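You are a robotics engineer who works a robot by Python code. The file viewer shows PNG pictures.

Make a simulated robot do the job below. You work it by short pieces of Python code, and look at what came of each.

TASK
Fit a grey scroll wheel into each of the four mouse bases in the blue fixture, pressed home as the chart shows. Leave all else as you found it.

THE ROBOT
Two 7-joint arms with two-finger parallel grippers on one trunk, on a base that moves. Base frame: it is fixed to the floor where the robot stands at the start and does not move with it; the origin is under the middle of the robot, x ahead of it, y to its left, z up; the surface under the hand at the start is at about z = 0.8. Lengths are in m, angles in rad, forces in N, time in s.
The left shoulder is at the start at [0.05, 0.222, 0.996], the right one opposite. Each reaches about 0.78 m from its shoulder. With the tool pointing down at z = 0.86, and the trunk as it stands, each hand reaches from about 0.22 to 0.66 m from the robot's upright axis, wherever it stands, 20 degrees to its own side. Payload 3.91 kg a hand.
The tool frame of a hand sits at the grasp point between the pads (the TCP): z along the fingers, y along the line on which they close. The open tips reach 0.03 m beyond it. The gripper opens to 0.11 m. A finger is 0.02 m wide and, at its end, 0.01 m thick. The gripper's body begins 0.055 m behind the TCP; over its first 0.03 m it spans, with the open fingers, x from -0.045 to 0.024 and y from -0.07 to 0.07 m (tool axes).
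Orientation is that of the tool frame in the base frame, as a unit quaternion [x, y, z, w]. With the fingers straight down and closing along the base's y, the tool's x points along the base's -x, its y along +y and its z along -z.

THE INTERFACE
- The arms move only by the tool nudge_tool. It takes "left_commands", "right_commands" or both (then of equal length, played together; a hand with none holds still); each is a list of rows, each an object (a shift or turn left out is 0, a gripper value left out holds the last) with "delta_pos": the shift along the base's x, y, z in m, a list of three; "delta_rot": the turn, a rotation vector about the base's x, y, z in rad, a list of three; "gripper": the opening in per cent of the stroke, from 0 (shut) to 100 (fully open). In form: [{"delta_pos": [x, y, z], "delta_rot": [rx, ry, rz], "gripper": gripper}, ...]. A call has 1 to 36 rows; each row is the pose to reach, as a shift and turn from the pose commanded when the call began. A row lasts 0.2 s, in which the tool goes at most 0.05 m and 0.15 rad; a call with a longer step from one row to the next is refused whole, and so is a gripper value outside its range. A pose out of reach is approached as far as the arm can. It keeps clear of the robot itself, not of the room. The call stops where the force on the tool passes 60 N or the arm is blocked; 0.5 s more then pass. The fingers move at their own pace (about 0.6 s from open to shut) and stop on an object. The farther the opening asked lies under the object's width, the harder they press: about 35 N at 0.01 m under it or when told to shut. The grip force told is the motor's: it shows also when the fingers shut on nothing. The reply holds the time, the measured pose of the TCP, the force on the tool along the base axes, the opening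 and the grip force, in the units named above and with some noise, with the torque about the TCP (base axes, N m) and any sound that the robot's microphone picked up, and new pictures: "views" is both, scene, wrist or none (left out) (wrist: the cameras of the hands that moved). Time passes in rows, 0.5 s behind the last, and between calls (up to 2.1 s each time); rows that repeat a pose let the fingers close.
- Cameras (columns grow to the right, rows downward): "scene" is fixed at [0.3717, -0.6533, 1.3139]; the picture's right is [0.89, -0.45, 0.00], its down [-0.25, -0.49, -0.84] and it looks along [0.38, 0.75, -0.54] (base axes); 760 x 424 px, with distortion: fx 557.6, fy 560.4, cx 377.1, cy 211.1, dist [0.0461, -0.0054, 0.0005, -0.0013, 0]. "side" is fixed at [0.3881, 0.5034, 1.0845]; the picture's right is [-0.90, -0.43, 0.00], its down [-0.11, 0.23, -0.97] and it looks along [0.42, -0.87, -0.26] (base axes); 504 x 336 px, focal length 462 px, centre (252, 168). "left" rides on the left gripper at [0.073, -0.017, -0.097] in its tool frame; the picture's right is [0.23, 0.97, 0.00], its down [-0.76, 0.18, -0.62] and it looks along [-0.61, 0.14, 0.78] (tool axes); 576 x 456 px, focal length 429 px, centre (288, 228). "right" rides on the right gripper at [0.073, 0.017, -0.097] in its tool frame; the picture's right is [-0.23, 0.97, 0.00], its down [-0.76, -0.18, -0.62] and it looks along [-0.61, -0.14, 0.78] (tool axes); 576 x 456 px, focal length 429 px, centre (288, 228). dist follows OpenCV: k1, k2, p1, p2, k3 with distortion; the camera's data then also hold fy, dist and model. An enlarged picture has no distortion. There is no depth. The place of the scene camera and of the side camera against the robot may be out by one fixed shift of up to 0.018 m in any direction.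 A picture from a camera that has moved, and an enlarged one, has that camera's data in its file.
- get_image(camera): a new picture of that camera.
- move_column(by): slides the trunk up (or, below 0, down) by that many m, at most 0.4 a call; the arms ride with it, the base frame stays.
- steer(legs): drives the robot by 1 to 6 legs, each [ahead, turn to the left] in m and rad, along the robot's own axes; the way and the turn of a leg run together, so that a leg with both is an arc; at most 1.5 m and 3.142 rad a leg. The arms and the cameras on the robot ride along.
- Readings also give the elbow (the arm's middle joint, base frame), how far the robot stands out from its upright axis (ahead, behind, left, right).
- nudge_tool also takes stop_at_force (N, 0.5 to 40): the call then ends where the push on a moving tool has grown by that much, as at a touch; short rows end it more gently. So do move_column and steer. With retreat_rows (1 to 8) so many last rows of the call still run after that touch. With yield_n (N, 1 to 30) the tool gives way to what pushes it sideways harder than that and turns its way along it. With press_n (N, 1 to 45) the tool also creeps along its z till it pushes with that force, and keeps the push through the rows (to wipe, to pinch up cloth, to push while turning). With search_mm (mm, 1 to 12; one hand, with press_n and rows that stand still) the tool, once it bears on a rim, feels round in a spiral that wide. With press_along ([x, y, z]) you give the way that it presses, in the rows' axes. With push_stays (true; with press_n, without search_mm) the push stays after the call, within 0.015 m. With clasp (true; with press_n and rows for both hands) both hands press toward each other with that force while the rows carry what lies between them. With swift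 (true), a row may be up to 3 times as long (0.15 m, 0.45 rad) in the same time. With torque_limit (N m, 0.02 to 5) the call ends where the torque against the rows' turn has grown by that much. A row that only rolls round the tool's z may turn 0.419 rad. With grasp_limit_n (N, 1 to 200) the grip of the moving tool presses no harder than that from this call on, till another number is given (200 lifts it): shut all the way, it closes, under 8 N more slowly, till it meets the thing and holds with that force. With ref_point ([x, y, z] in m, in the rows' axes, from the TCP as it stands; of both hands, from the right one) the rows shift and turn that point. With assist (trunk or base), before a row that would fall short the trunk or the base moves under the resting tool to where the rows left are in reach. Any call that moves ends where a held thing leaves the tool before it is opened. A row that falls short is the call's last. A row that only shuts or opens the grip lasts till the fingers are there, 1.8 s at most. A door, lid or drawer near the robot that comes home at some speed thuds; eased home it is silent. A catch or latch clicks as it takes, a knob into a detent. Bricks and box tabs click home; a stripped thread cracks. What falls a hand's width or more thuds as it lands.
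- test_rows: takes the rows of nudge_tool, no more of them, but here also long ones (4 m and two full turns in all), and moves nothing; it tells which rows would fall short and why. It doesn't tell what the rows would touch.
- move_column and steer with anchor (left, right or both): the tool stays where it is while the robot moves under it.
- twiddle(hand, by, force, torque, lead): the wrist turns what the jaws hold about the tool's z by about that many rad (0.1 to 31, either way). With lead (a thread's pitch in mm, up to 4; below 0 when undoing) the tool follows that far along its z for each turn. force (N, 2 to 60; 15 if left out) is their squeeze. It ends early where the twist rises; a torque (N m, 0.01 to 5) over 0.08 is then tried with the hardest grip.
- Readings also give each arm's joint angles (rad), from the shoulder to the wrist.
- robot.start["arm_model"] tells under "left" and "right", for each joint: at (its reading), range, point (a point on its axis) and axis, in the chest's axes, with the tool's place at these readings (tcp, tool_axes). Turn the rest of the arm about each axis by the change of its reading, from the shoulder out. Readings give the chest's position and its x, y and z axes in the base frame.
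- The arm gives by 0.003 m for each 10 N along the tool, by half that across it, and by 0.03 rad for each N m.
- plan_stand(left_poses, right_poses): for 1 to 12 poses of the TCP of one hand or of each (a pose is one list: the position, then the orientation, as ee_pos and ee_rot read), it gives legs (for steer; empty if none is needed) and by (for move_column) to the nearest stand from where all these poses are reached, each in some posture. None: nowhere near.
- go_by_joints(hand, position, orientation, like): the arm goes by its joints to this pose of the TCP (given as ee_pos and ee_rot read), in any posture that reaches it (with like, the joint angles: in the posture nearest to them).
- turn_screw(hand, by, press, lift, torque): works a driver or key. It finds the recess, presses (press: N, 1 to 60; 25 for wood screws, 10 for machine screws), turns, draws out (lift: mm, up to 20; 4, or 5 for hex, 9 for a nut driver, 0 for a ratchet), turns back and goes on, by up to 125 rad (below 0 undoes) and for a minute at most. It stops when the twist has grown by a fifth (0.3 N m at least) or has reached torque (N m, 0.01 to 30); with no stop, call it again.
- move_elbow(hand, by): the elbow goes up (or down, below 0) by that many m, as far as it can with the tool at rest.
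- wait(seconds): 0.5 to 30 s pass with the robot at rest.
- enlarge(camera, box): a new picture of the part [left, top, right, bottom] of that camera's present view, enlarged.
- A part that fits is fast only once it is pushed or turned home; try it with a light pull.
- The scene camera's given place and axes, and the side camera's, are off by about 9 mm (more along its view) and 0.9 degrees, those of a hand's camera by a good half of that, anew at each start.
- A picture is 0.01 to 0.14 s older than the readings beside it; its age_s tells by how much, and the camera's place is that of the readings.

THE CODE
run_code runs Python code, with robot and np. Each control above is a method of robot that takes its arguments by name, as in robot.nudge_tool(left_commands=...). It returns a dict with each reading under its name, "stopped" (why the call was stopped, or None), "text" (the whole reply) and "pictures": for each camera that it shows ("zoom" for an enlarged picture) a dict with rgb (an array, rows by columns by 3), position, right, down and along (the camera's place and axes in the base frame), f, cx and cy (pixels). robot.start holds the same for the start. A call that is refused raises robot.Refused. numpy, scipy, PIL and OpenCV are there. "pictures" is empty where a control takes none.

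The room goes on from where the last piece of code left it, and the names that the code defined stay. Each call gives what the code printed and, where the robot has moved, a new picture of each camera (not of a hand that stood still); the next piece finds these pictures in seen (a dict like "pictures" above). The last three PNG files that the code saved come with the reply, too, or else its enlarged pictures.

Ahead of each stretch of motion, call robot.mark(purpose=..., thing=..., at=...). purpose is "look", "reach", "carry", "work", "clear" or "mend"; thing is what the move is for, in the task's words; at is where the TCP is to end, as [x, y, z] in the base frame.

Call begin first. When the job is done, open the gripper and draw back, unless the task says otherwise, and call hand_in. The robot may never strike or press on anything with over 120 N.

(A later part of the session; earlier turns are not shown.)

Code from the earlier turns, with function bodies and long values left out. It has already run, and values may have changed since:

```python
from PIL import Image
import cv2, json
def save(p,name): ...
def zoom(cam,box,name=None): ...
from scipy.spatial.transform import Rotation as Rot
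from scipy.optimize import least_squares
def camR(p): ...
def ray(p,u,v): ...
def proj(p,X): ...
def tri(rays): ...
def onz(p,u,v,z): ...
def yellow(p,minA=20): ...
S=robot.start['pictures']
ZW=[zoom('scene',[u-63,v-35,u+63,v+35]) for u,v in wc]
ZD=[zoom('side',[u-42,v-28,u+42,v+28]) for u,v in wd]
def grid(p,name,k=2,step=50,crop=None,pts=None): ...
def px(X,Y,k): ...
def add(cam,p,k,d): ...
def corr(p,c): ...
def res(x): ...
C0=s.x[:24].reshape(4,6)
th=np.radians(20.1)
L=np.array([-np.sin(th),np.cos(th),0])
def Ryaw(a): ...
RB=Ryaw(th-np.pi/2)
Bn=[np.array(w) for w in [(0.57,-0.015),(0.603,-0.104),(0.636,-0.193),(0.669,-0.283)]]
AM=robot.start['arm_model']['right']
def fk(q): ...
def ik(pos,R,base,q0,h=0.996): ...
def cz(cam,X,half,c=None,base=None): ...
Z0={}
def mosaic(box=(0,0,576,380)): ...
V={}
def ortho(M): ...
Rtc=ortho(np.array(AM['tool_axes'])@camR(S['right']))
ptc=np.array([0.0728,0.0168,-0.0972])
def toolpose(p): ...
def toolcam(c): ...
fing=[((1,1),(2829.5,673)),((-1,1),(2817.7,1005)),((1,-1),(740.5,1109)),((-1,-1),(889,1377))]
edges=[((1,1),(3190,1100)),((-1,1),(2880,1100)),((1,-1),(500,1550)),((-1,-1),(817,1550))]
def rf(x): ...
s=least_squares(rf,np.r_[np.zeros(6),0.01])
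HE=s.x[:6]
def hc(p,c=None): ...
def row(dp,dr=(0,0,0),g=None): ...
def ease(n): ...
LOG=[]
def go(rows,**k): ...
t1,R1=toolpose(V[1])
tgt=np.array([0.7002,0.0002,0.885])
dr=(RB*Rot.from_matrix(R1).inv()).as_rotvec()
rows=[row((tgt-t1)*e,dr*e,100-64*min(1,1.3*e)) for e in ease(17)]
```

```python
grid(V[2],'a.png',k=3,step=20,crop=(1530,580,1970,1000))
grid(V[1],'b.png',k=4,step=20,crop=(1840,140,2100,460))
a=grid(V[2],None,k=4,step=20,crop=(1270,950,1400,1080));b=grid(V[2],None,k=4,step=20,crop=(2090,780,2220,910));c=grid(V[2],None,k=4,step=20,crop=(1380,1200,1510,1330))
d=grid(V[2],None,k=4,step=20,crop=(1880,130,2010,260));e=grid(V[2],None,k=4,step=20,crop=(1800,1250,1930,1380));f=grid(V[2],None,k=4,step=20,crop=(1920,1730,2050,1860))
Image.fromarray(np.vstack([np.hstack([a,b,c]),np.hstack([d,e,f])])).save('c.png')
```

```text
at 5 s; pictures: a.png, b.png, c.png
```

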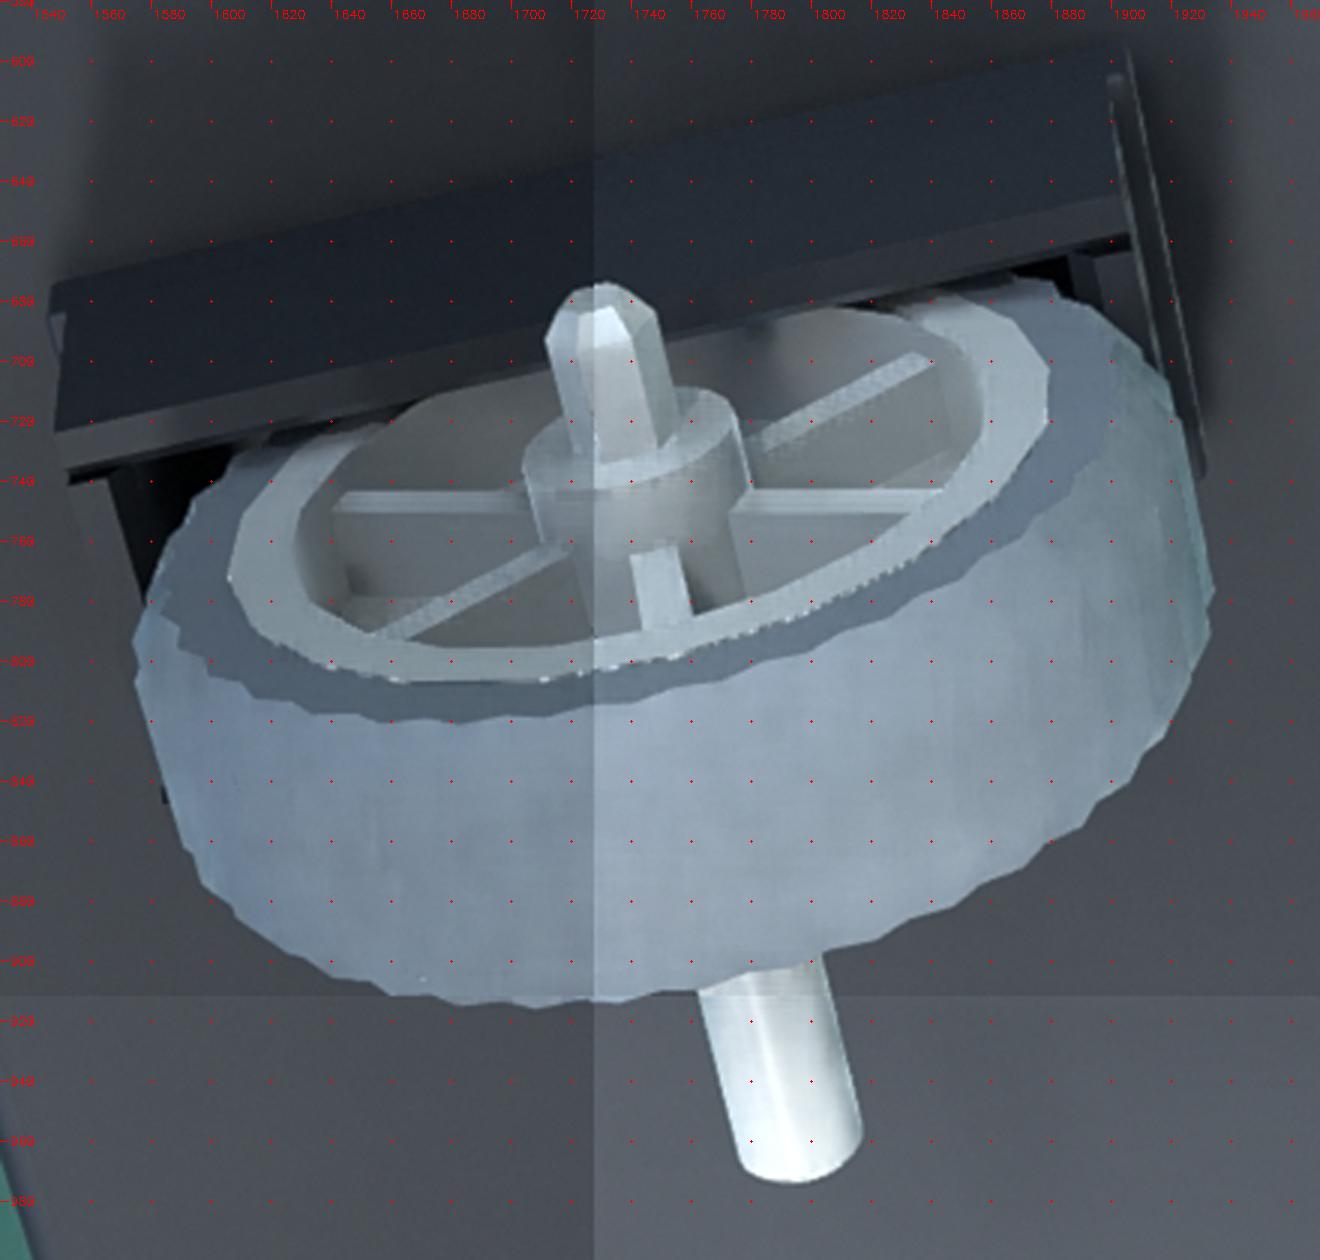

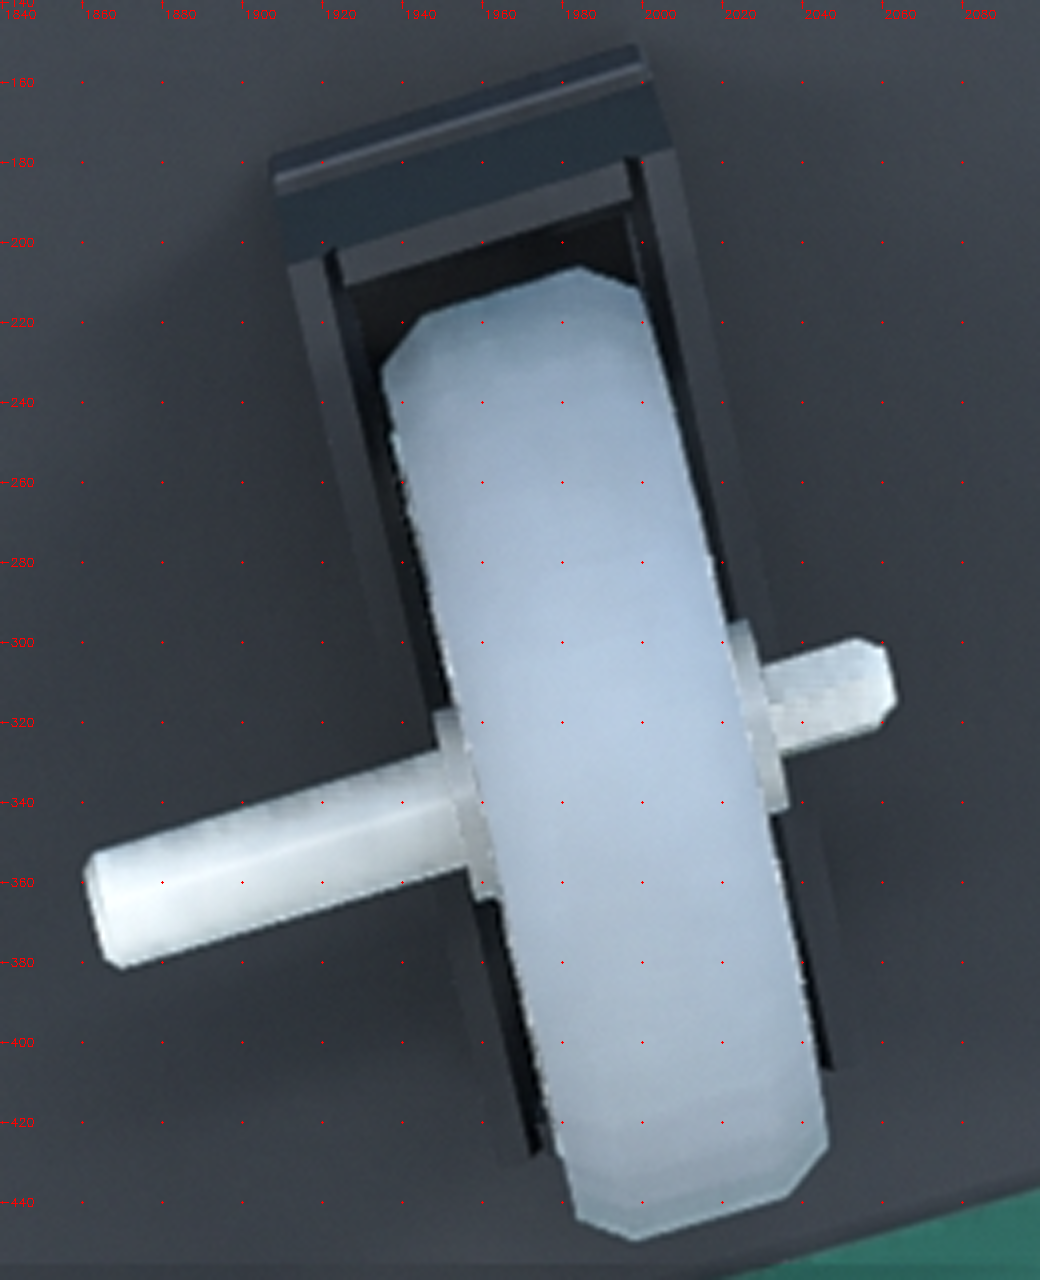

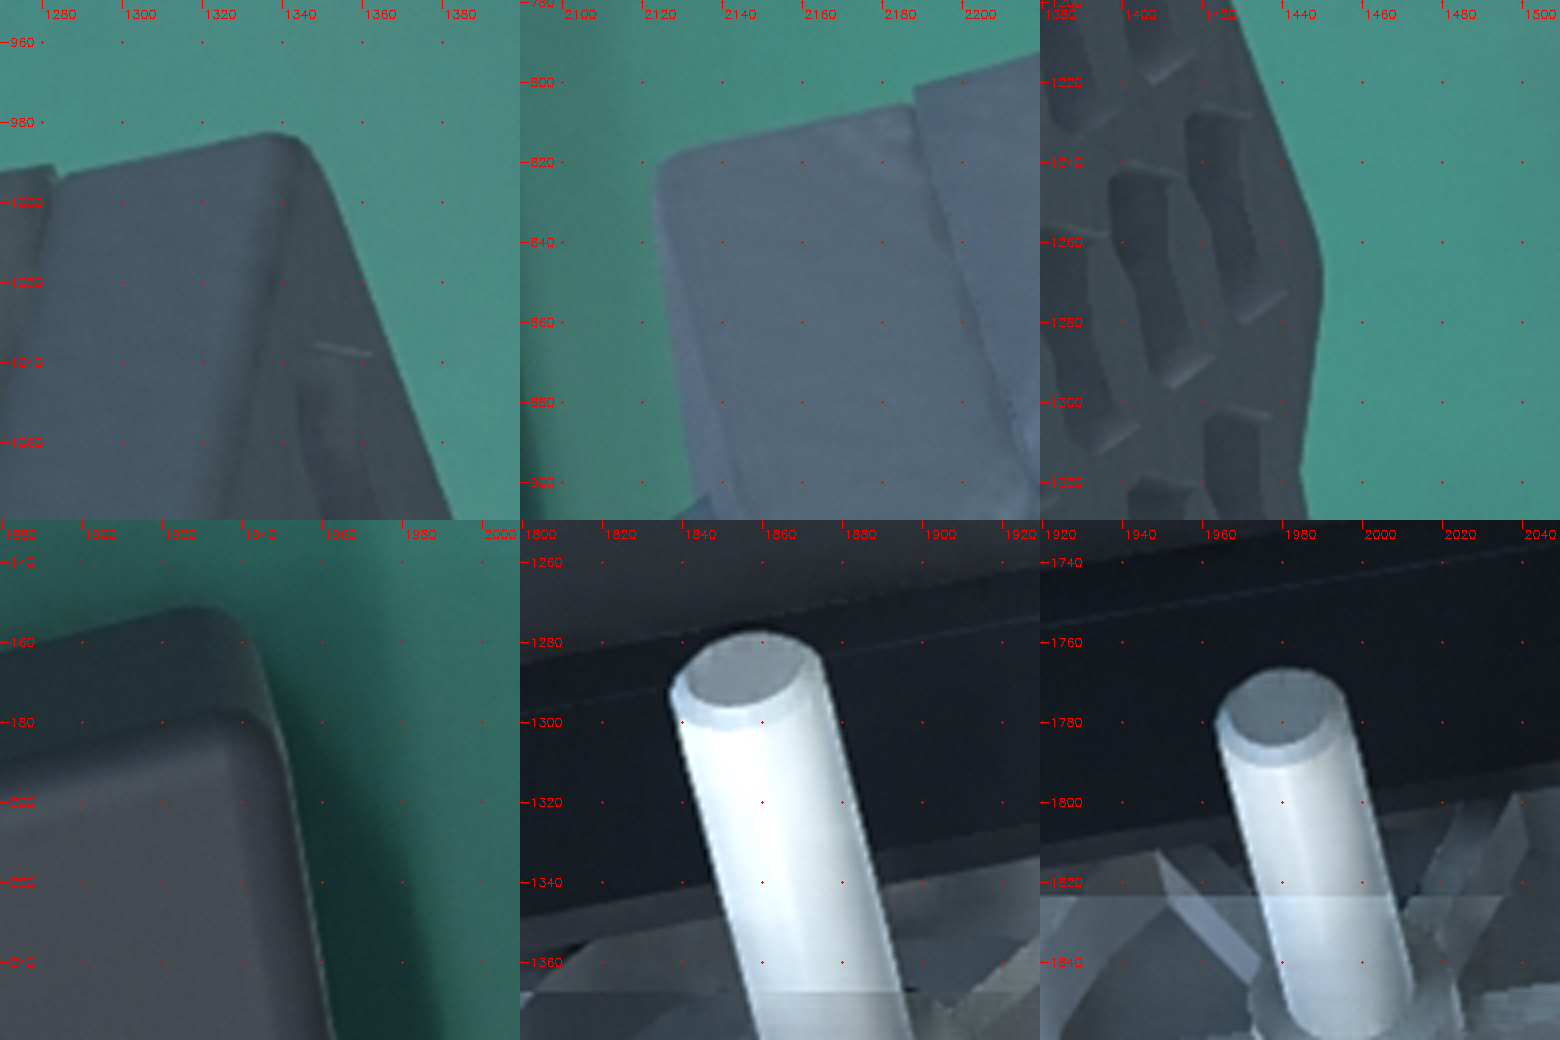

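```python
fing2=[((1,1,0.11),(2829.5,672)),((-1,1,0.11),(2817.7,1005)),((1,-1,0.11),(740,1108)),((-1,-1,0.11),(889,1377)),((1,1,0.0399),(2122,819)),((1,-1,0.0399),(1345.5,980.5)),((-1,-1,0.0399),(1451.5,1266))]
def vcam(p,he,e):
    t,R=toolpose(p); t=t+e[:3]; R=Rot.from_rotvec(e[3:]).as_matrix()@R; k=toolcam(he); q=dict(p); q['position']=t+R@k['position']
    for a in('right','down','along'): q[a]=R@k[a]
    q['cx']=p['cx']-.5;q['cy']=p['cy']-.5;q['t']=t;q['R']=R
    return q
def fres(he,w,b):
    c=toolcam(he); r=[]
    for (a,s_,o),uv in fing2: r+=list((proj(c,[a*w,s_*(o/2+b),0.03])-uv)/1.5)
    for (a,s_),uv in edges:
        A=proj(c,[a*w,s_*(0.055+b),0.03]);B=proj(c,[a*w,s_*(0.055+b),0.0]);d=(B-A)/np.linalg.norm(B-A);e=np.array(uv)-A;r.append((d[0]*e[1]-d[1]*e[0])/4)
    return np.r_[r,he[:3]/0.004,he[3:6]/0.007]
ob=[(1,'s1',(2062.3,308.5),.5),(1,'l1',(1863.3,367.3),.5),(1,'l2',(1605,430.5),1),(1,'l3',(1126.5,573),1),(1,'pt',(2008.3,176.8),1),(1,'pb',(1998,150),1.5),(1,'rk',(2284,381),3),
(2,'s1',(1729,678.3),.5),(2,'l1',(1797.3,963.5),1),(2,'l2',(1856,1287.3),.5),(2,'l3',(1979.3,1776.8),.5),(2,'pt',(1547.5,723.5),1),(2,'pb',(1547,674),1.5),(2,'rk',(1943,182),4)]
nm=sorted({o[1] for o in ob})
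def rb(x):
    he=x[:6];E=x[8:20].reshape(2,6);X=dict(zip(nm,x[20:].reshape(-1,3)));r=list(fres(he,x[6],x[7]))
    cs={i:vcam(V[i],he,E[i-1]) for i in(1,2)}
    for i,n,uv,sg in ob: r+=list((proj(cs[i],X[n])-uv)/sg)
    z=np.array([X[n][2] for n in('s1','l1','l2','l3')])
    return np.r_[r,E[:,:3].ravel()/0.0003,E[:,3:].ravel()/0.0007,(z-z.mean())/0.0001]
X0=[tri([ray(hc(V[i]),*uv) for i,n_,uv,_ in ob if n_==n])[0] for n in nm]
s=least_squares(rb,np.r_[HE,0.0095,0.001,np.zeros(12),np.ravel(X0)],x_scale=0.001)
sd=np.sqrt(np.diag(np.linalg.inv(s.jac.T@s.jac)))
print(s.cost,s.x[:8]*1e3,sd[:8]*1e3);print(s.x[8:20].reshape(2,6)*1e3);HE=s.x[:6];E={1:s.x[8:14],2:s.x[14:20]}
P1=dict(zip(nm,s.x[20:].reshape(-1,3)))
c2=vcam(V[2],HE,E[2])
for n in nm: print(n,P1[n],c2['R'].T@(P1[n]-c2['t'])*1e3)
ax=P1['s1']-P1['l1'];print(np.linalg.norm(ax),np.degrees(np.arctan2(-ax[0],ax[1])))
print(s.fun)
```

```text
6.245036407120744 [-0.1812 -2.9443  6.6419 -5.3966  2.4997 -1.8702  9.707   0.8723] [0.3163 0.2991 0.2841 1.6945 2.4636 1.1649 0.0403 0.0779]
[[-0.1735 -0.0437 -0.1367  0.0141  0.2165 -0.0987]
 [ 0.1735  0.0437  0.1367 -0.1589 -0.1338  0.1227]]
l1 [ 0.7044 -0.0125  0.8207] [-14.1879  -0.3175  64.8229]
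l2 [ 0.7126 -0.0392  0.8208] [-42.1031  -1.7428  64.693 ]
l3 [ 0.7316 -0.0909  0.8207] [-97.1892  -1.5922  64.5796]
pb [0.6855 0.0004 0.8072] [  4.3341 -13.6444  78.3892]
pt [0.686  0.0007 0.816 ] [  4.5376 -13.0957  69.6186]
rk [0.7071 0.0349 0.807 ] [29.4245 18.4457 78.7092]
s1 [0.6972 0.0074 0.8208] [ 6.9374 -0.285  64.8571]
0.02112536747704041 19.89424023931199
[ 0.049  -0.6004 -0.5277 -0.0255  0.0472  0.0078 -0.3568 -0.8571  0.4351 -0.0563  0.3691  0.5343 -0.1084  0.9996 -0.3948 -0.0477 -0.1725  0.3621 -0.0453
 -0.7361  1.6605 -0.7709  0.3571 -0.2672 -0.5019  0.6835  0.1587 -0.0729 -0.2042 -0.7154  0.362   0.1211  0.4147 -0.7351  0.1943 -0.3367 -0.1187  0.2259
 -0.4455 -0.3524  0.0936  0.2439  0.2619 -0.0612 -0.0759  0.1989  0.5156  0.2951  0.2411  0.1386 -0.1786 -0.1008 -0.5783 -0.1457 -0.4557  0.5783  0.1457
  0.4557  0.0202  0.3093 -0.141  -0.227  -0.1912  0.1752  0.1689 -0.1499  0.2859 -0.3049]
at 5 s; pictures: none, as the robot has not moved
```

```python
grid(Z0['right','B',2],'a.png',k=3,step=20,crop=(90,40,490,380))
grid(Z0['right','B',1],'b.png',k=3,step=20,crop=(70,20,470,400))
grid(V[2],'c.png',k=2,step=50,crop=(100,1520,760,2060))
```

```text
at 5 s; pictures: a.png, b.png, c.png
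```

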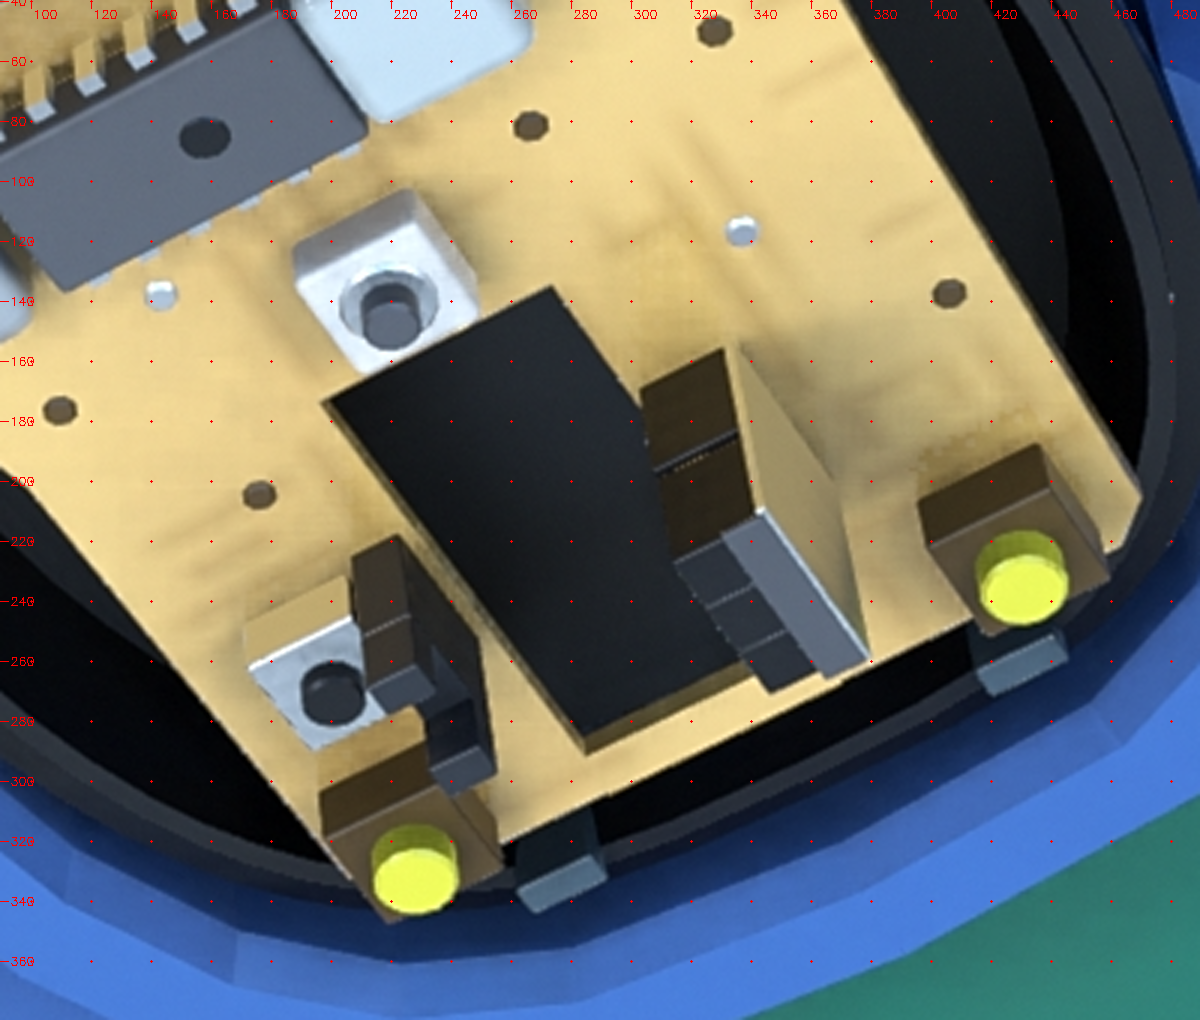

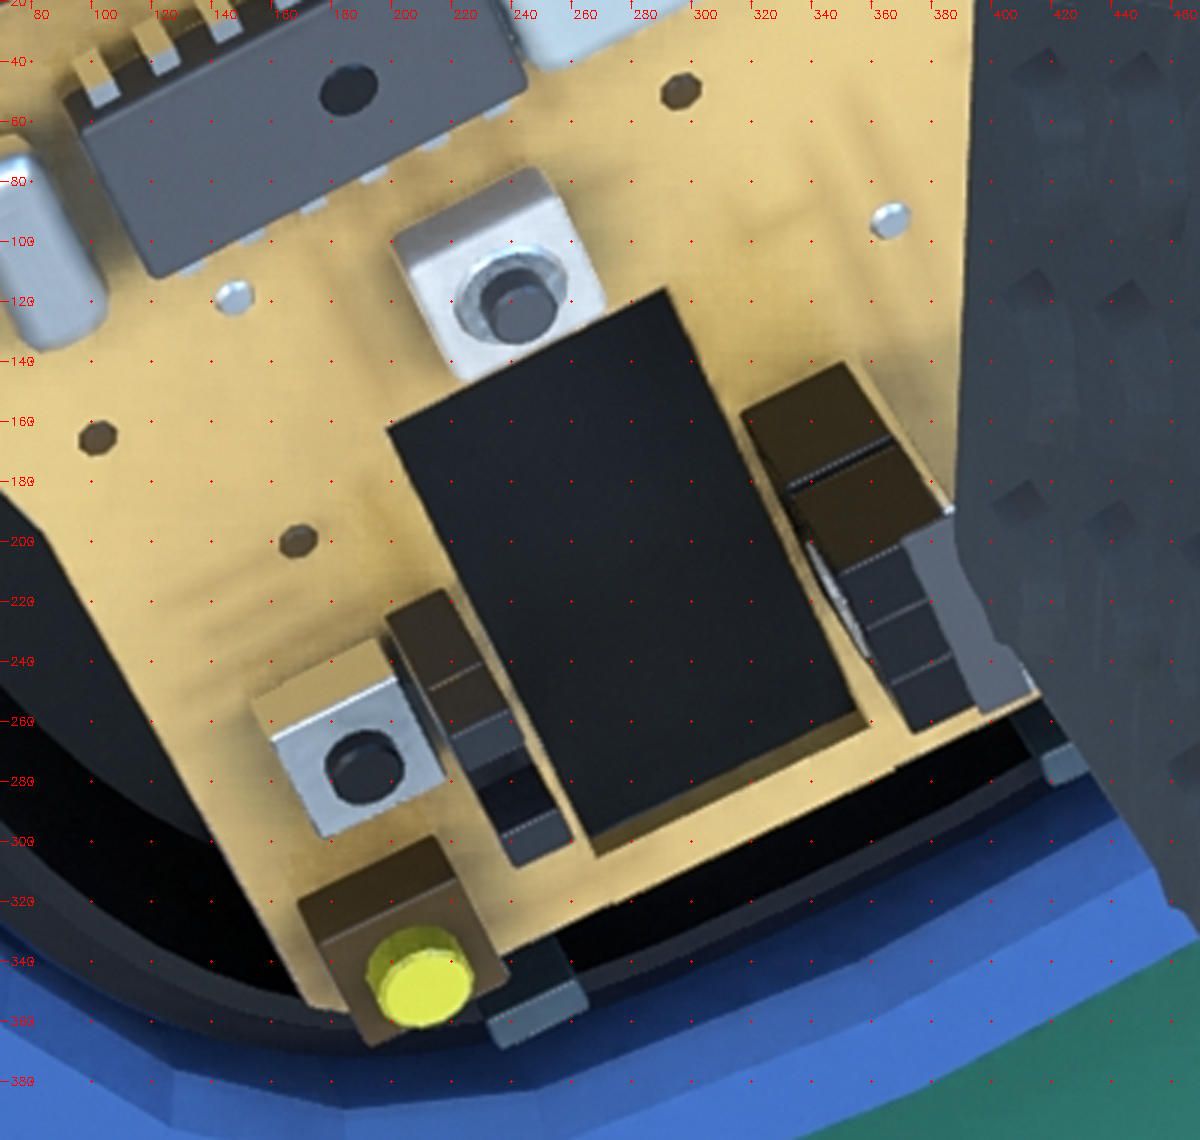

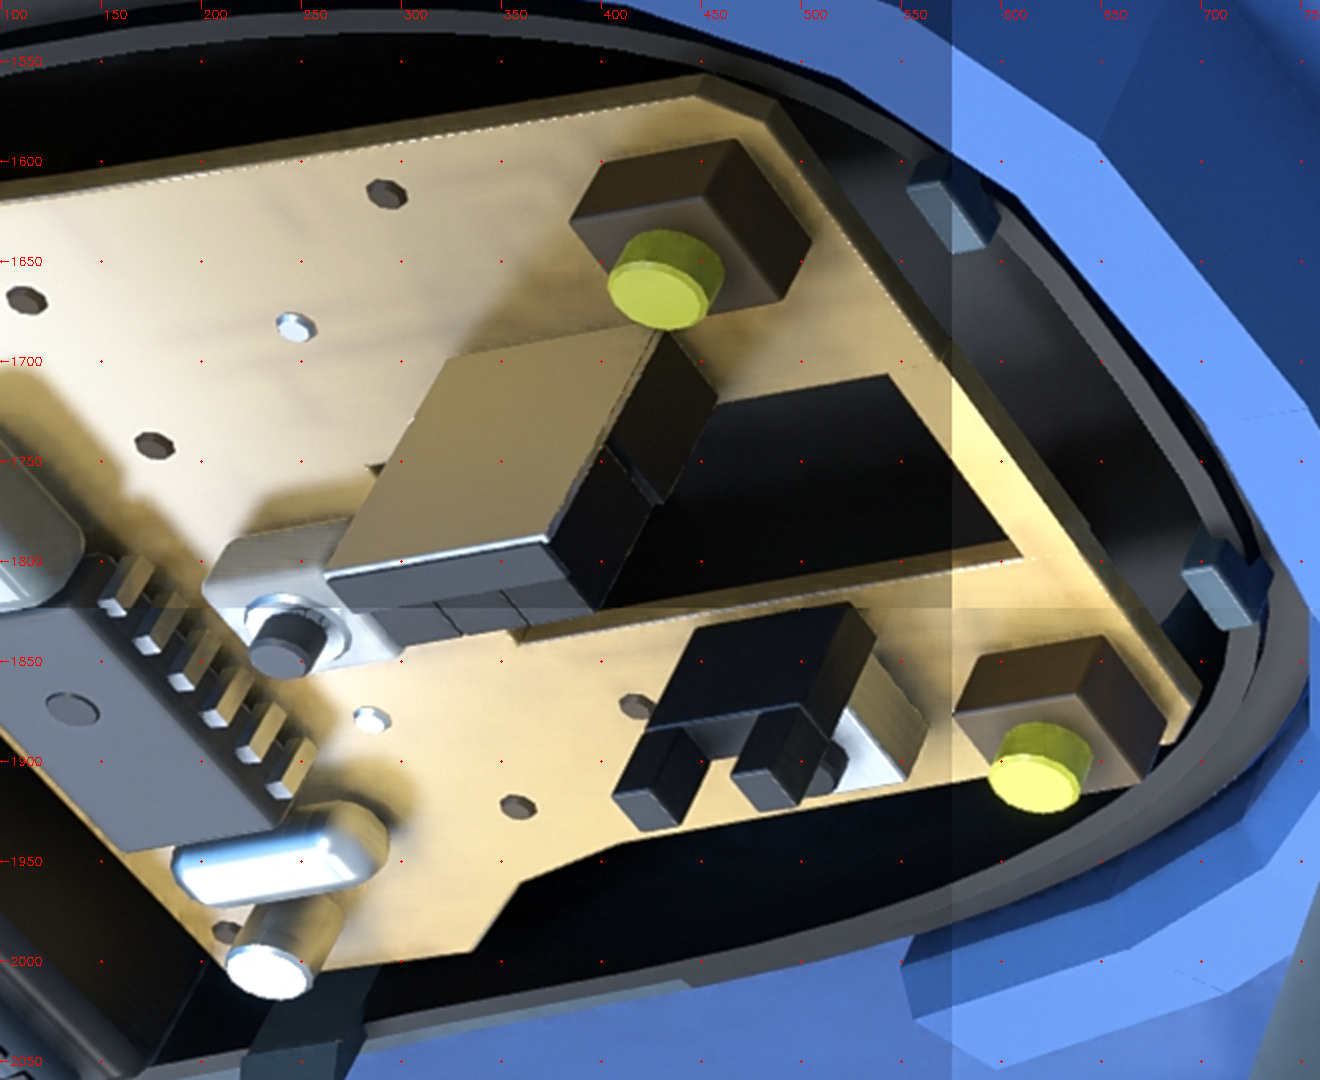

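```python
OB=[]
def addb(view,p,b,k,org,d,sg=0.5):
    for n,(X,Y) in d.items(): OB.append((view,p,b,n,(org[0]+(X+.5)/k-.5,org[1]+(Y+.5)/k-.5),sg))
addb(0,Z0['right','B',2],2,3,(90,40),dict(dA=(260,496),dB=(60,410),dC=(531,126),dD=(715,30),dE=(949,294),wL=(743,233),wR=(161,297),sRL=(552,285),sRR=(322,401),sFR=(588,756),eRi=(675,563),eFi=(770,694),eRb=(639,388),yL=(1024,589),yR=(416,880),dp=(391,322),mb=(335,700),kRo=(369,692),kRi=(418,671),gRi=(435,694),gRo=(386,716),gFo=(430,772),gFi=(480,750),kFi=(497,773),kFo=(448,796),bRi=(398,534),pR=(764,507),pF=(869,657)))
addb(0,Z0['right','B',1],1,3,(70,20),dict(dA=(298,541),dB=(98,438),dC=(681,91),wL=(891,223),wR=(235,299),sRL=(666,287),sRR=(385,429),sFR=(596,858),sFL=(870,726),eRi=(841,574),eFi=(914,734),eRb=(739,413),yR=(425,987),dp=(523,314),mb=(369,774),kRo=(448,738),kRi=(509,708),kFo=(516,868),kFi=(574,841),gFo=(500,839),gFi=(558,811),bRi=(443,588),pR=(953,507)))
addb(2,V[2],1,2,(100,1520),dict(dA=(637,707),dB=(518,807),dC=(154,447),dD=(26,301),dE=(386,195),wL=(295,329),wR=(371,722),sRL=(365,465),sRR=(520,644),sFR=(1023,558),sFL=(888,374),eFi=(598,610),eRi=(399,648),yL=(659,293),yR=(1034,784),dp=(279,657),kRi=(612,796),kRo=(642,832),gRi=(649,790),gRo=(679,825),gFi=(731,775),gFo=(761,812),kFi=(769,769),kFo=(799,805),bRi=(694,629),bFi=(849,602),pR=(325,575),pF=(546,538)))
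addb('scene',Z0['scene','B',3],3,7,(287,155),dict(eRi=(381,232),eFi=(573,76),eRb=(346,559),hole=(471,277),sRL=(203,712),sFL=(734,243),sFR=(1072,446),dp=(252,783),mb=(1008,685),kRi=(768,523),kRo=(845,568),gRi=(817,484),gFi=(888,412),gFo=(965,457),kFo=(1007,421),pR=(237,168),bRi=(746,769),floorRo=(836,662),floorRi=(758,620),lineR=(358,404)))
addb('side',Z0['side','B',0],0,6,(133,97),dict(yR=(451,190),yL=(435,568),dp=(1236,408),sFR=(386,432),sRR=(1075,456),sRL=(1082,599),dA=(990,391),dB=(1238,341),dC=(1315,651),dD=(1324,768),dE=(795,773),wL=(1028,701),wR=(1328,425),kFo=(638,156),gFo=(694,157),gFi=(694,187),kFi=(638,185),gRo=(798,161),kRo=(852,163),kRi=(853,193),gRi=(797,191),eFi=(611,292),eRi=(885,302),pF=(602,326),pR=(891,337)))
SINGLE=[o for o in OB if o[3] in('hole','floorRo','floorRi','lineR')]; OB=[o for o in OB if o[3] not in('hole','floorRo','floorRi','lineR')]
def Rz(a): return Rot.from_rotvec([0,0,a]).as_matrix()
def fcam(p,c):
    q=corr(p,c);q['cx']=p['cx']-.5;q['cy']=p['cy']-.5;return q
mn=sorted({o[3] for o in OB})
BP0=np.array([[*(Bn[i]+0.0065*L[:2]),0.8295,th] for i in range(4)])
M0=[]
for n in mn:
    o=[o for o in OB if o[3]==n][0]; M0.append(Rz(th).T@(onz(hc(o[1]),*o[4],0.825)-BP0[o[2],:3]))
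def unpack(x):
    he=x[:6];E_=x[8:26].reshape(3,6);C=x[26:38].reshape(2,6);B=x[38:54].reshape(4,4);k=54+3*len(nm)
    return he,E_,C,B,dict(zip(nm,x[54:k].reshape(-1,3))),dict(zip(mn,x[k:].reshape(-1,3)))
def rb2(x):
    he,E_,C,B,X,M=unpack(x); r=list(fres(he,x[6],x[7])); cache={}
    def cam(view,p):
        if id(p) not in cache: cache[id(p)]=fcam(p,C[0]) if view=='scene' else fcam(p,C[1]) if view=='side' else vcam(p,he,E_[view])
        return cache[id(p)]
    for i,n,uv,sg in ob: r+=list((proj(cam(i,V[i]),X[n])-uv)/sg)
    Rs=[Rz(b[3]) for b in B]
    for view,p,b,n,uv,sg in OB: r+=list((proj(cam(view,p),B[b,:3]+Rs[b]@M[n])-uv)/sg)
    z=np.array([X[n][2] for n in('s1','l1','l2','l3')])
    g=(M['eRi']+M['eFi'])/2-[0,0,0.0045]
    zp=np.array([M[n][2] for n in('sRL','sRR','sFL','sFR','eRb','bRi','bFi')]); zd_=np.array([M[n][2] for n in('dA','dB','dC','dD','dE')])
    return np.r_[r,E_[:,:3].ravel()/0.0003,E_[:,3:].ravel()/0.0007,(z-z.mean())/0.0001,g/1e-5,(M['sRL'][1]-M['sFL'][1])/3e-5,(M['sRR'][1]-M['sFR'][1])/3e-5,(zp-zp.mean())/3e-5,(zd_-zd_.mean())/3e-5,(C-C0[:2]).ravel()/0.005,(B-BP0).ravel()/0.01,(B[:,2]-B[:,2].mean())/5e-5]
x0=np.r_[HE,0.0097,0.00087,np.zeros(18),C0[:2].ravel(),BP0.ravel(),np.ravel([P1[n] for n in nm]),np.ravel(M0)]
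s=least_squares(rb2,x0,x_scale=0.001); s=least_squares(rb2,s.x,x_scale=0.001,loss='soft_l1',max_nfev=30)
HE,E_,C1,BP,P1,MB=unpack(s.x); XBA=s.x.copy()
print(s.cost,len(s.fun),len(s.x),HE*1e3);print(E_*1e3);print(BP,np.degrees(BP[:,3]))
for n in mn: print(n,np.round(MB[n]*1e3,2))
for view,p,b,n,uv,sg in SINGLE:
    o,d=ray(fcam(p,C1[0]),*uv);o=Rz(BP[b,3]).T@(o-BP[b,:3]);d=Rz(BP[b,3]).T@d
    l={'hole':-0.0002,'lineR':0,'floorRo':MB['kRo'][1],'floorRi':MB['kRi'][1]}[n]; print(n,(o+d*(l-o[1])/d[1])*1e3)
c2=vcam(V[2],HE,E_[2])
for n in ('s1','l1','pt'): print(n,P1[n],c2['R'].T@(P1[n]-c2['t'])*1e3)
```

```text
62.627735387589965 363 165 [ 0.1604 -3.1382  6.8485 -6.2516 -0.3269 -2.9139]
[[-0.2934  0.1886 -0.0653  0.0771  0.1897  0.1689]
 [-0.0399 -0.0515 -0.0697 -0.0364  0.0535 -0.0543]
 [ 0.4887 -0.1151  0.1694 -0.3467 -0.0917  0.3299]]
[[ 0.5655 -0.0047  0.8301  0.3546]
 [ 0.5972 -0.0991  0.8301  0.3523]
 [ 0.6297 -0.1873  0.8301  0.3528]
 [ 0.6631 -0.2812  0.8301  0.3489]] [20.3171 20.1828 20.212  19.9889]
bFi [  3.66 -13.06  -7.47]
bRi [ -3.75 -12.97  -7.42]
dA [ -9.01 -17.1   -7.38]
dB [-18.  -22.1  -7.4]
dC [-20.06   2.87  -7.38]
dD [-20.08  11.88  -7.38]
dE [-2.07 13.88 -7.38]
dp [-17.39  -5.99  -2.58]
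eFi [ 4.46 -0.    4.39]
eRb [-4.87 -0.02 -7.47]
eRi [-4.46  0.    4.61]
gFi [  1.96 -12.96   2.02]
gFo [  1.94 -15.45   2.02]
gRi [ -1.88 -13.     2.05]
gRo [ -1.94 -15.45   2.  ]
kFi [  3.72 -12.99   1.99]
kFo [  3.73 -15.44   1.97]
kRi [ -3.7  -12.98   2.01]
kRo [ -3.72 -15.47   2.  ]
mb [ -0.04 -18.73  -3.11]
pF [4.92 4.51 4.58]
pR [-4.95  4.6   4.56]
sFL [12.51 -0.48 -7.48]
sFR [ 12.5  -12.22  -7.48]
sRL [-12.06  -0.48  -7.47]
sRR [-11.94 -12.21  -7.5 ]
wL [-10.03   7.89  -7.26]
wR [-21.02 -15.13  -7.28]
yL [10.49 10.39 -2.16]
yR [ 10.48 -20.61  -2.08]
hole [-0.2794 -0.2     0.2715]
floorRo [ -3.7964 -15.4728  -1.5635]
floorRi [ -3.9976 -12.9762  -1.5184]
lineR [-5.0193  0.     -1.2887]
s1 [0.6975 0.0075 0.8217] [ 7.2068 -0.1947 63.9912]
l1 [ 0.7047 -0.0123  0.8216] [-13.8519  -0.2095  63.9721]
pt [0.6864 0.0009 0.8169] [  4.7894 -12.9408  68.7642]
at 5 s; pictures: none, as the robot has not moved
```

```python
def sheet(items,name,k=6,h=24,cols=5):
    T=[]
    for p,(u,v),lab in items:
        x0,y0=int(round(u))-h,int(round(v))-h
        a=np.zeros((2*h,2*h,3),np.uint8);H,W=p['rgb'].shape[:2]
        xa,ya,xb,yb=max(x0,0),max(y0,0),min(x0+2*h,W),min(y0+2*h,H)
        if xb>xa and yb>ya: a[ya-y0:yb-y0,xa-x0:xb-x0]=p['rgb'][ya:yb,xa:xb]
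        b=cv2.resize(a,None,fx=k,fy=k,interpolation=cv2.INTER_CUBIC).copy()
        cv2.drawMarker(b,(int(round((u-x0+.5)*k-.5)),int(round((v-y0+.5)*k-.5))),(255,0,255),cv2.MARKER_CROSS,9,1)
        cv2.putText(b,f'{lab} {u:.1f},{v:.1f}',(3,14),0,0.45,(255,60,60),1); b[-1]=255;b[:,-1]=255;T.append(b)
    while len(T)%cols: T.append(np.zeros_like(T[0]))
    Image.fromarray(np.vstack([np.hstack(T[i:i+cols]) for i in range(0,len(T),cols)])).save(name)
step=P1['l3']-P1['l2'];print(np.linalg.norm(step))
G=dict(P1);G['l4']=P1['l1']+3*step;G['l5']=P1['l1']+4*step;G['s4']=P1['s1']+3*step;G['s5']=P1['s1']+4*step
it=[]
for n in('l2','l3','l4','l5','s4','s5'):
    p=Z0['right','W',int(n[1])-1]; it.append((p,proj(vcam(p,HE,E_[0]),G[n]),'0'+n))
for n in('l2','l3','l4','s4','s5'): it.append((V[1],proj(vcam(V[1],HE,E_[1]),G[n]),'1'+n))
for n in('l1','l4','l5'):
    p=ZW[int(n[1])-1]; it.append((p,proj(fcam(p,C1[0]),G[n]),'sc'+n))
for n in('s1','l2','l3','s4','s5'):
    p=ZD[int(n[1])-1]; it.append((p,proj(fcam(p,C1[1]),G[n]),'sd'+n))
sheet(it,'a.png'); it_a=it
def bw(b,n): return BP[b,:3]+Rz(BP[b,3])@(MB[n] if isinstance(n,str) else np.asarray(n))
it=[]
for b in range(4):
    p=Z0['scene','B',b]
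    for n in('dA','dB','yR','dD'): it.append((p,proj(fcam(p,C1[0]),bw(b,n)),f'sc{b}{n}'))
for b in (0,3):
    p=Z0['right','B',b]
    for n in('dA','dB','yR','dD'): it.append((p,proj(vcam(p,HE,E_[0]),bw(b,n)),f'r{b}{n}'))
sheet(it,'b.png',cols=4,k=5); it_b=it
```

```text
0.054959980249325704
at 5 s; pictures: a.png, b.png
```

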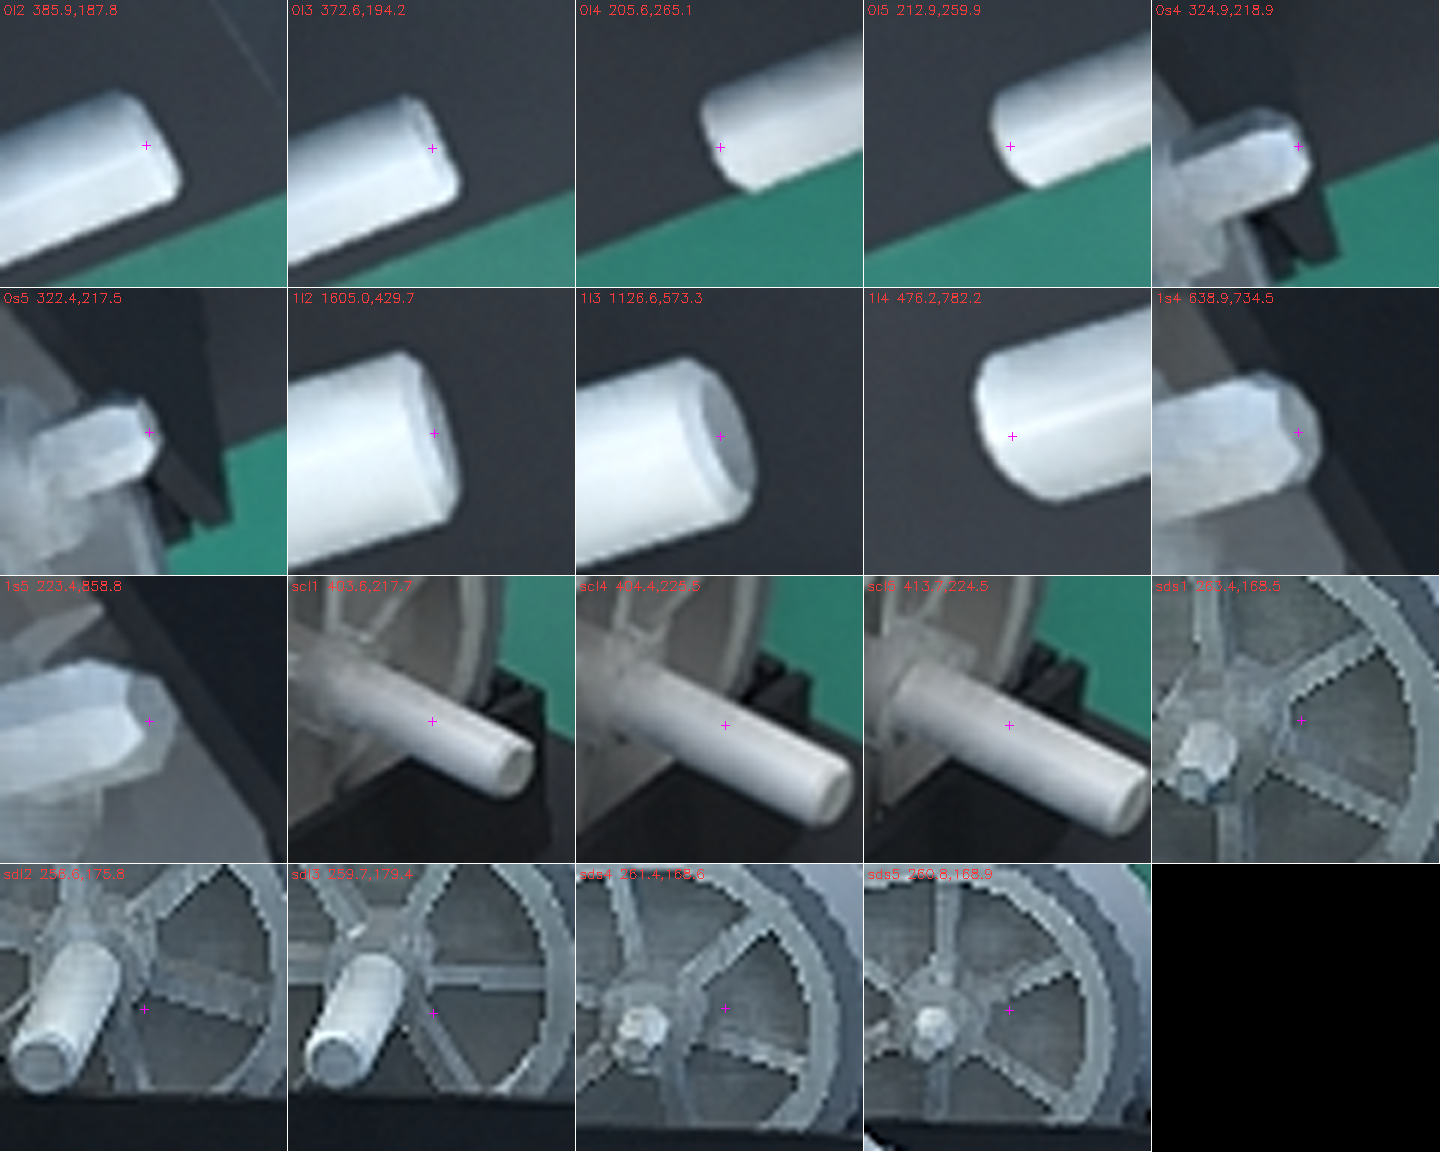

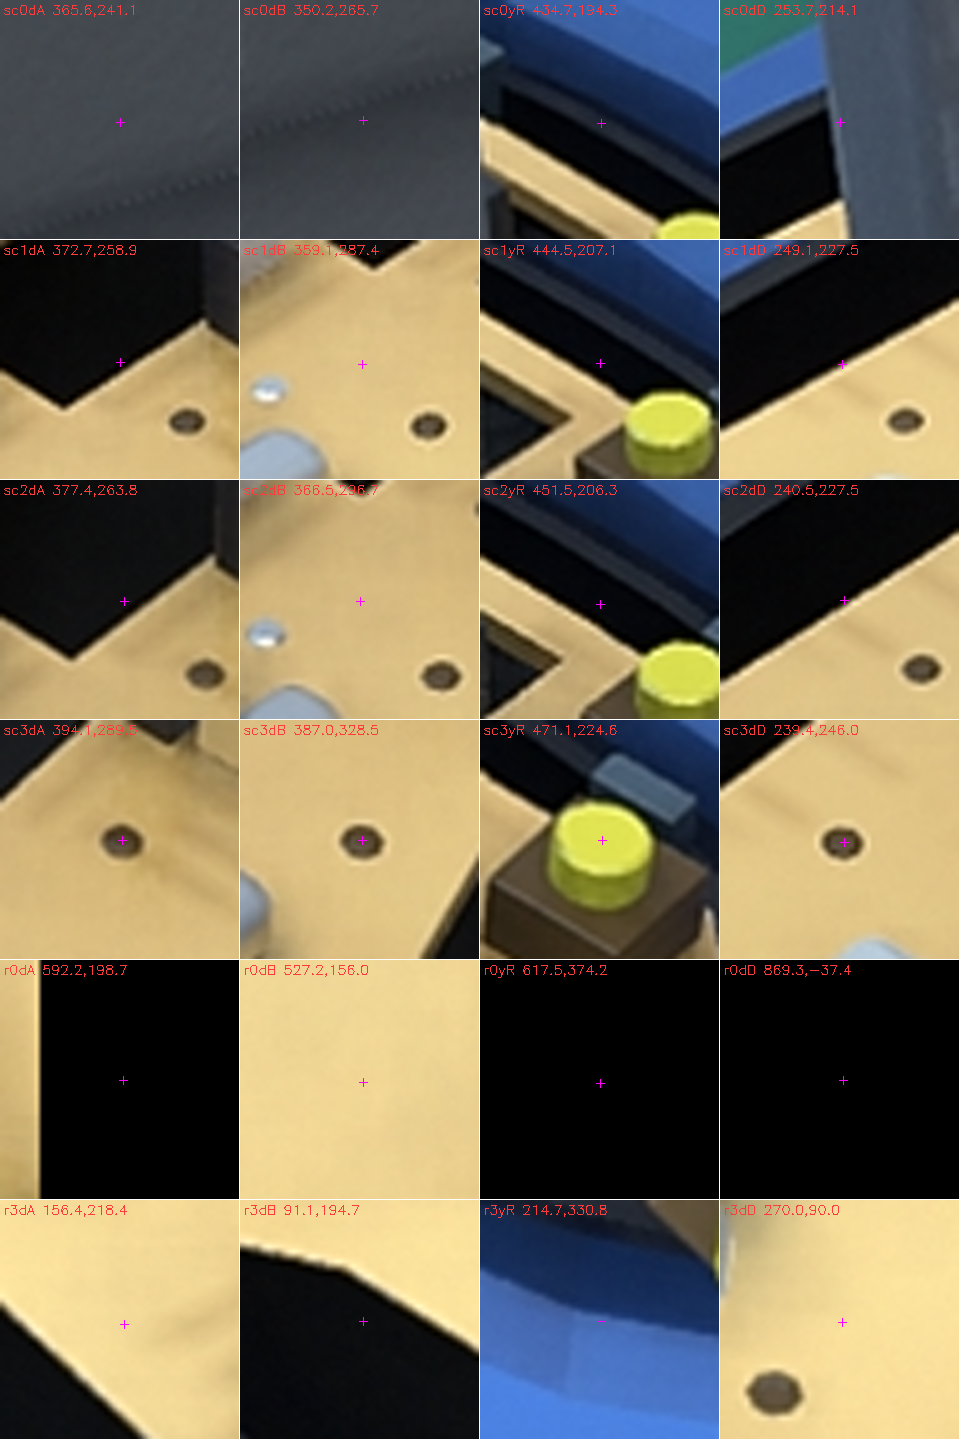

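```python
d=c2['R']@np.array([0.0006,-0.0002,0.0366]); print(d,c2['t']+d)
robot.mark(purpose='reach',thing='grey scroll wheel 1',at=[float(a) for a in c2['t']+d])
r=go([row(d*e,g=36-9*e) for e in ease(6)])
V[3]=mosaic(); c3=vcam(V[3],HE,np.zeros(6)); print(c3['t'],c3['R'])
for n in ('s1','l1','pt'): print(n,c3['R'].T@(P1[n]-c3['t'])*1e3)
grid(V[3],'a.png',k=2,step=50,crop=(1400,800,2150,1400),pts=[proj(c3,P1[n]) for n in nm])
sheet([(V[3],proj(c3,P1[n]),n) for n in nm]+[(V[3],proj(c3,bw(1,n)),n) for n in('yL','yR','sFR')],'b.png')
```

```text
[-0.0005  0.0006 -0.0366] [0.6998 0.0012 0.849 ]
clock: 7.2
right_ee_pos: [0.6989, 0.0003, 0.8481]
right_ee_rot: [0.573, 0.82, 0.001, -0.001]
right_ft_force: [-0.8, 0.2, 1.4]
right_wrist_torque: [-0.02, -0.02, -0.02]
right_gripper_width: 0.0289
right_gripper_force: 0.1
right_joint angles: [1.803, 0.634, -1.777, 1.513, -1.379, 1.515, -0.773]
right_elbow: [0.5653, -0.2539, 1.0503]
right joints allow a turn about the tool's z of: [3.84, -2.094]
chest position: [0.1697, 0.0251, 0.9954]
[ 0.7001 -0.0005  0.8475] [[-0.3426  0.9395 -0.0011]
 [ 0.9395  0.3426  0.0012]
 [ 0.0016 -0.0007 -1.    ]]
s1 [ 8.3723  0.3022 25.8394]
l1 [-12.6864   0.2725  25.8499]
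pt [  5.9706 -12.4462  30.6142]
at 7 s; pictures: scene, right, side, a.png, b.png
```

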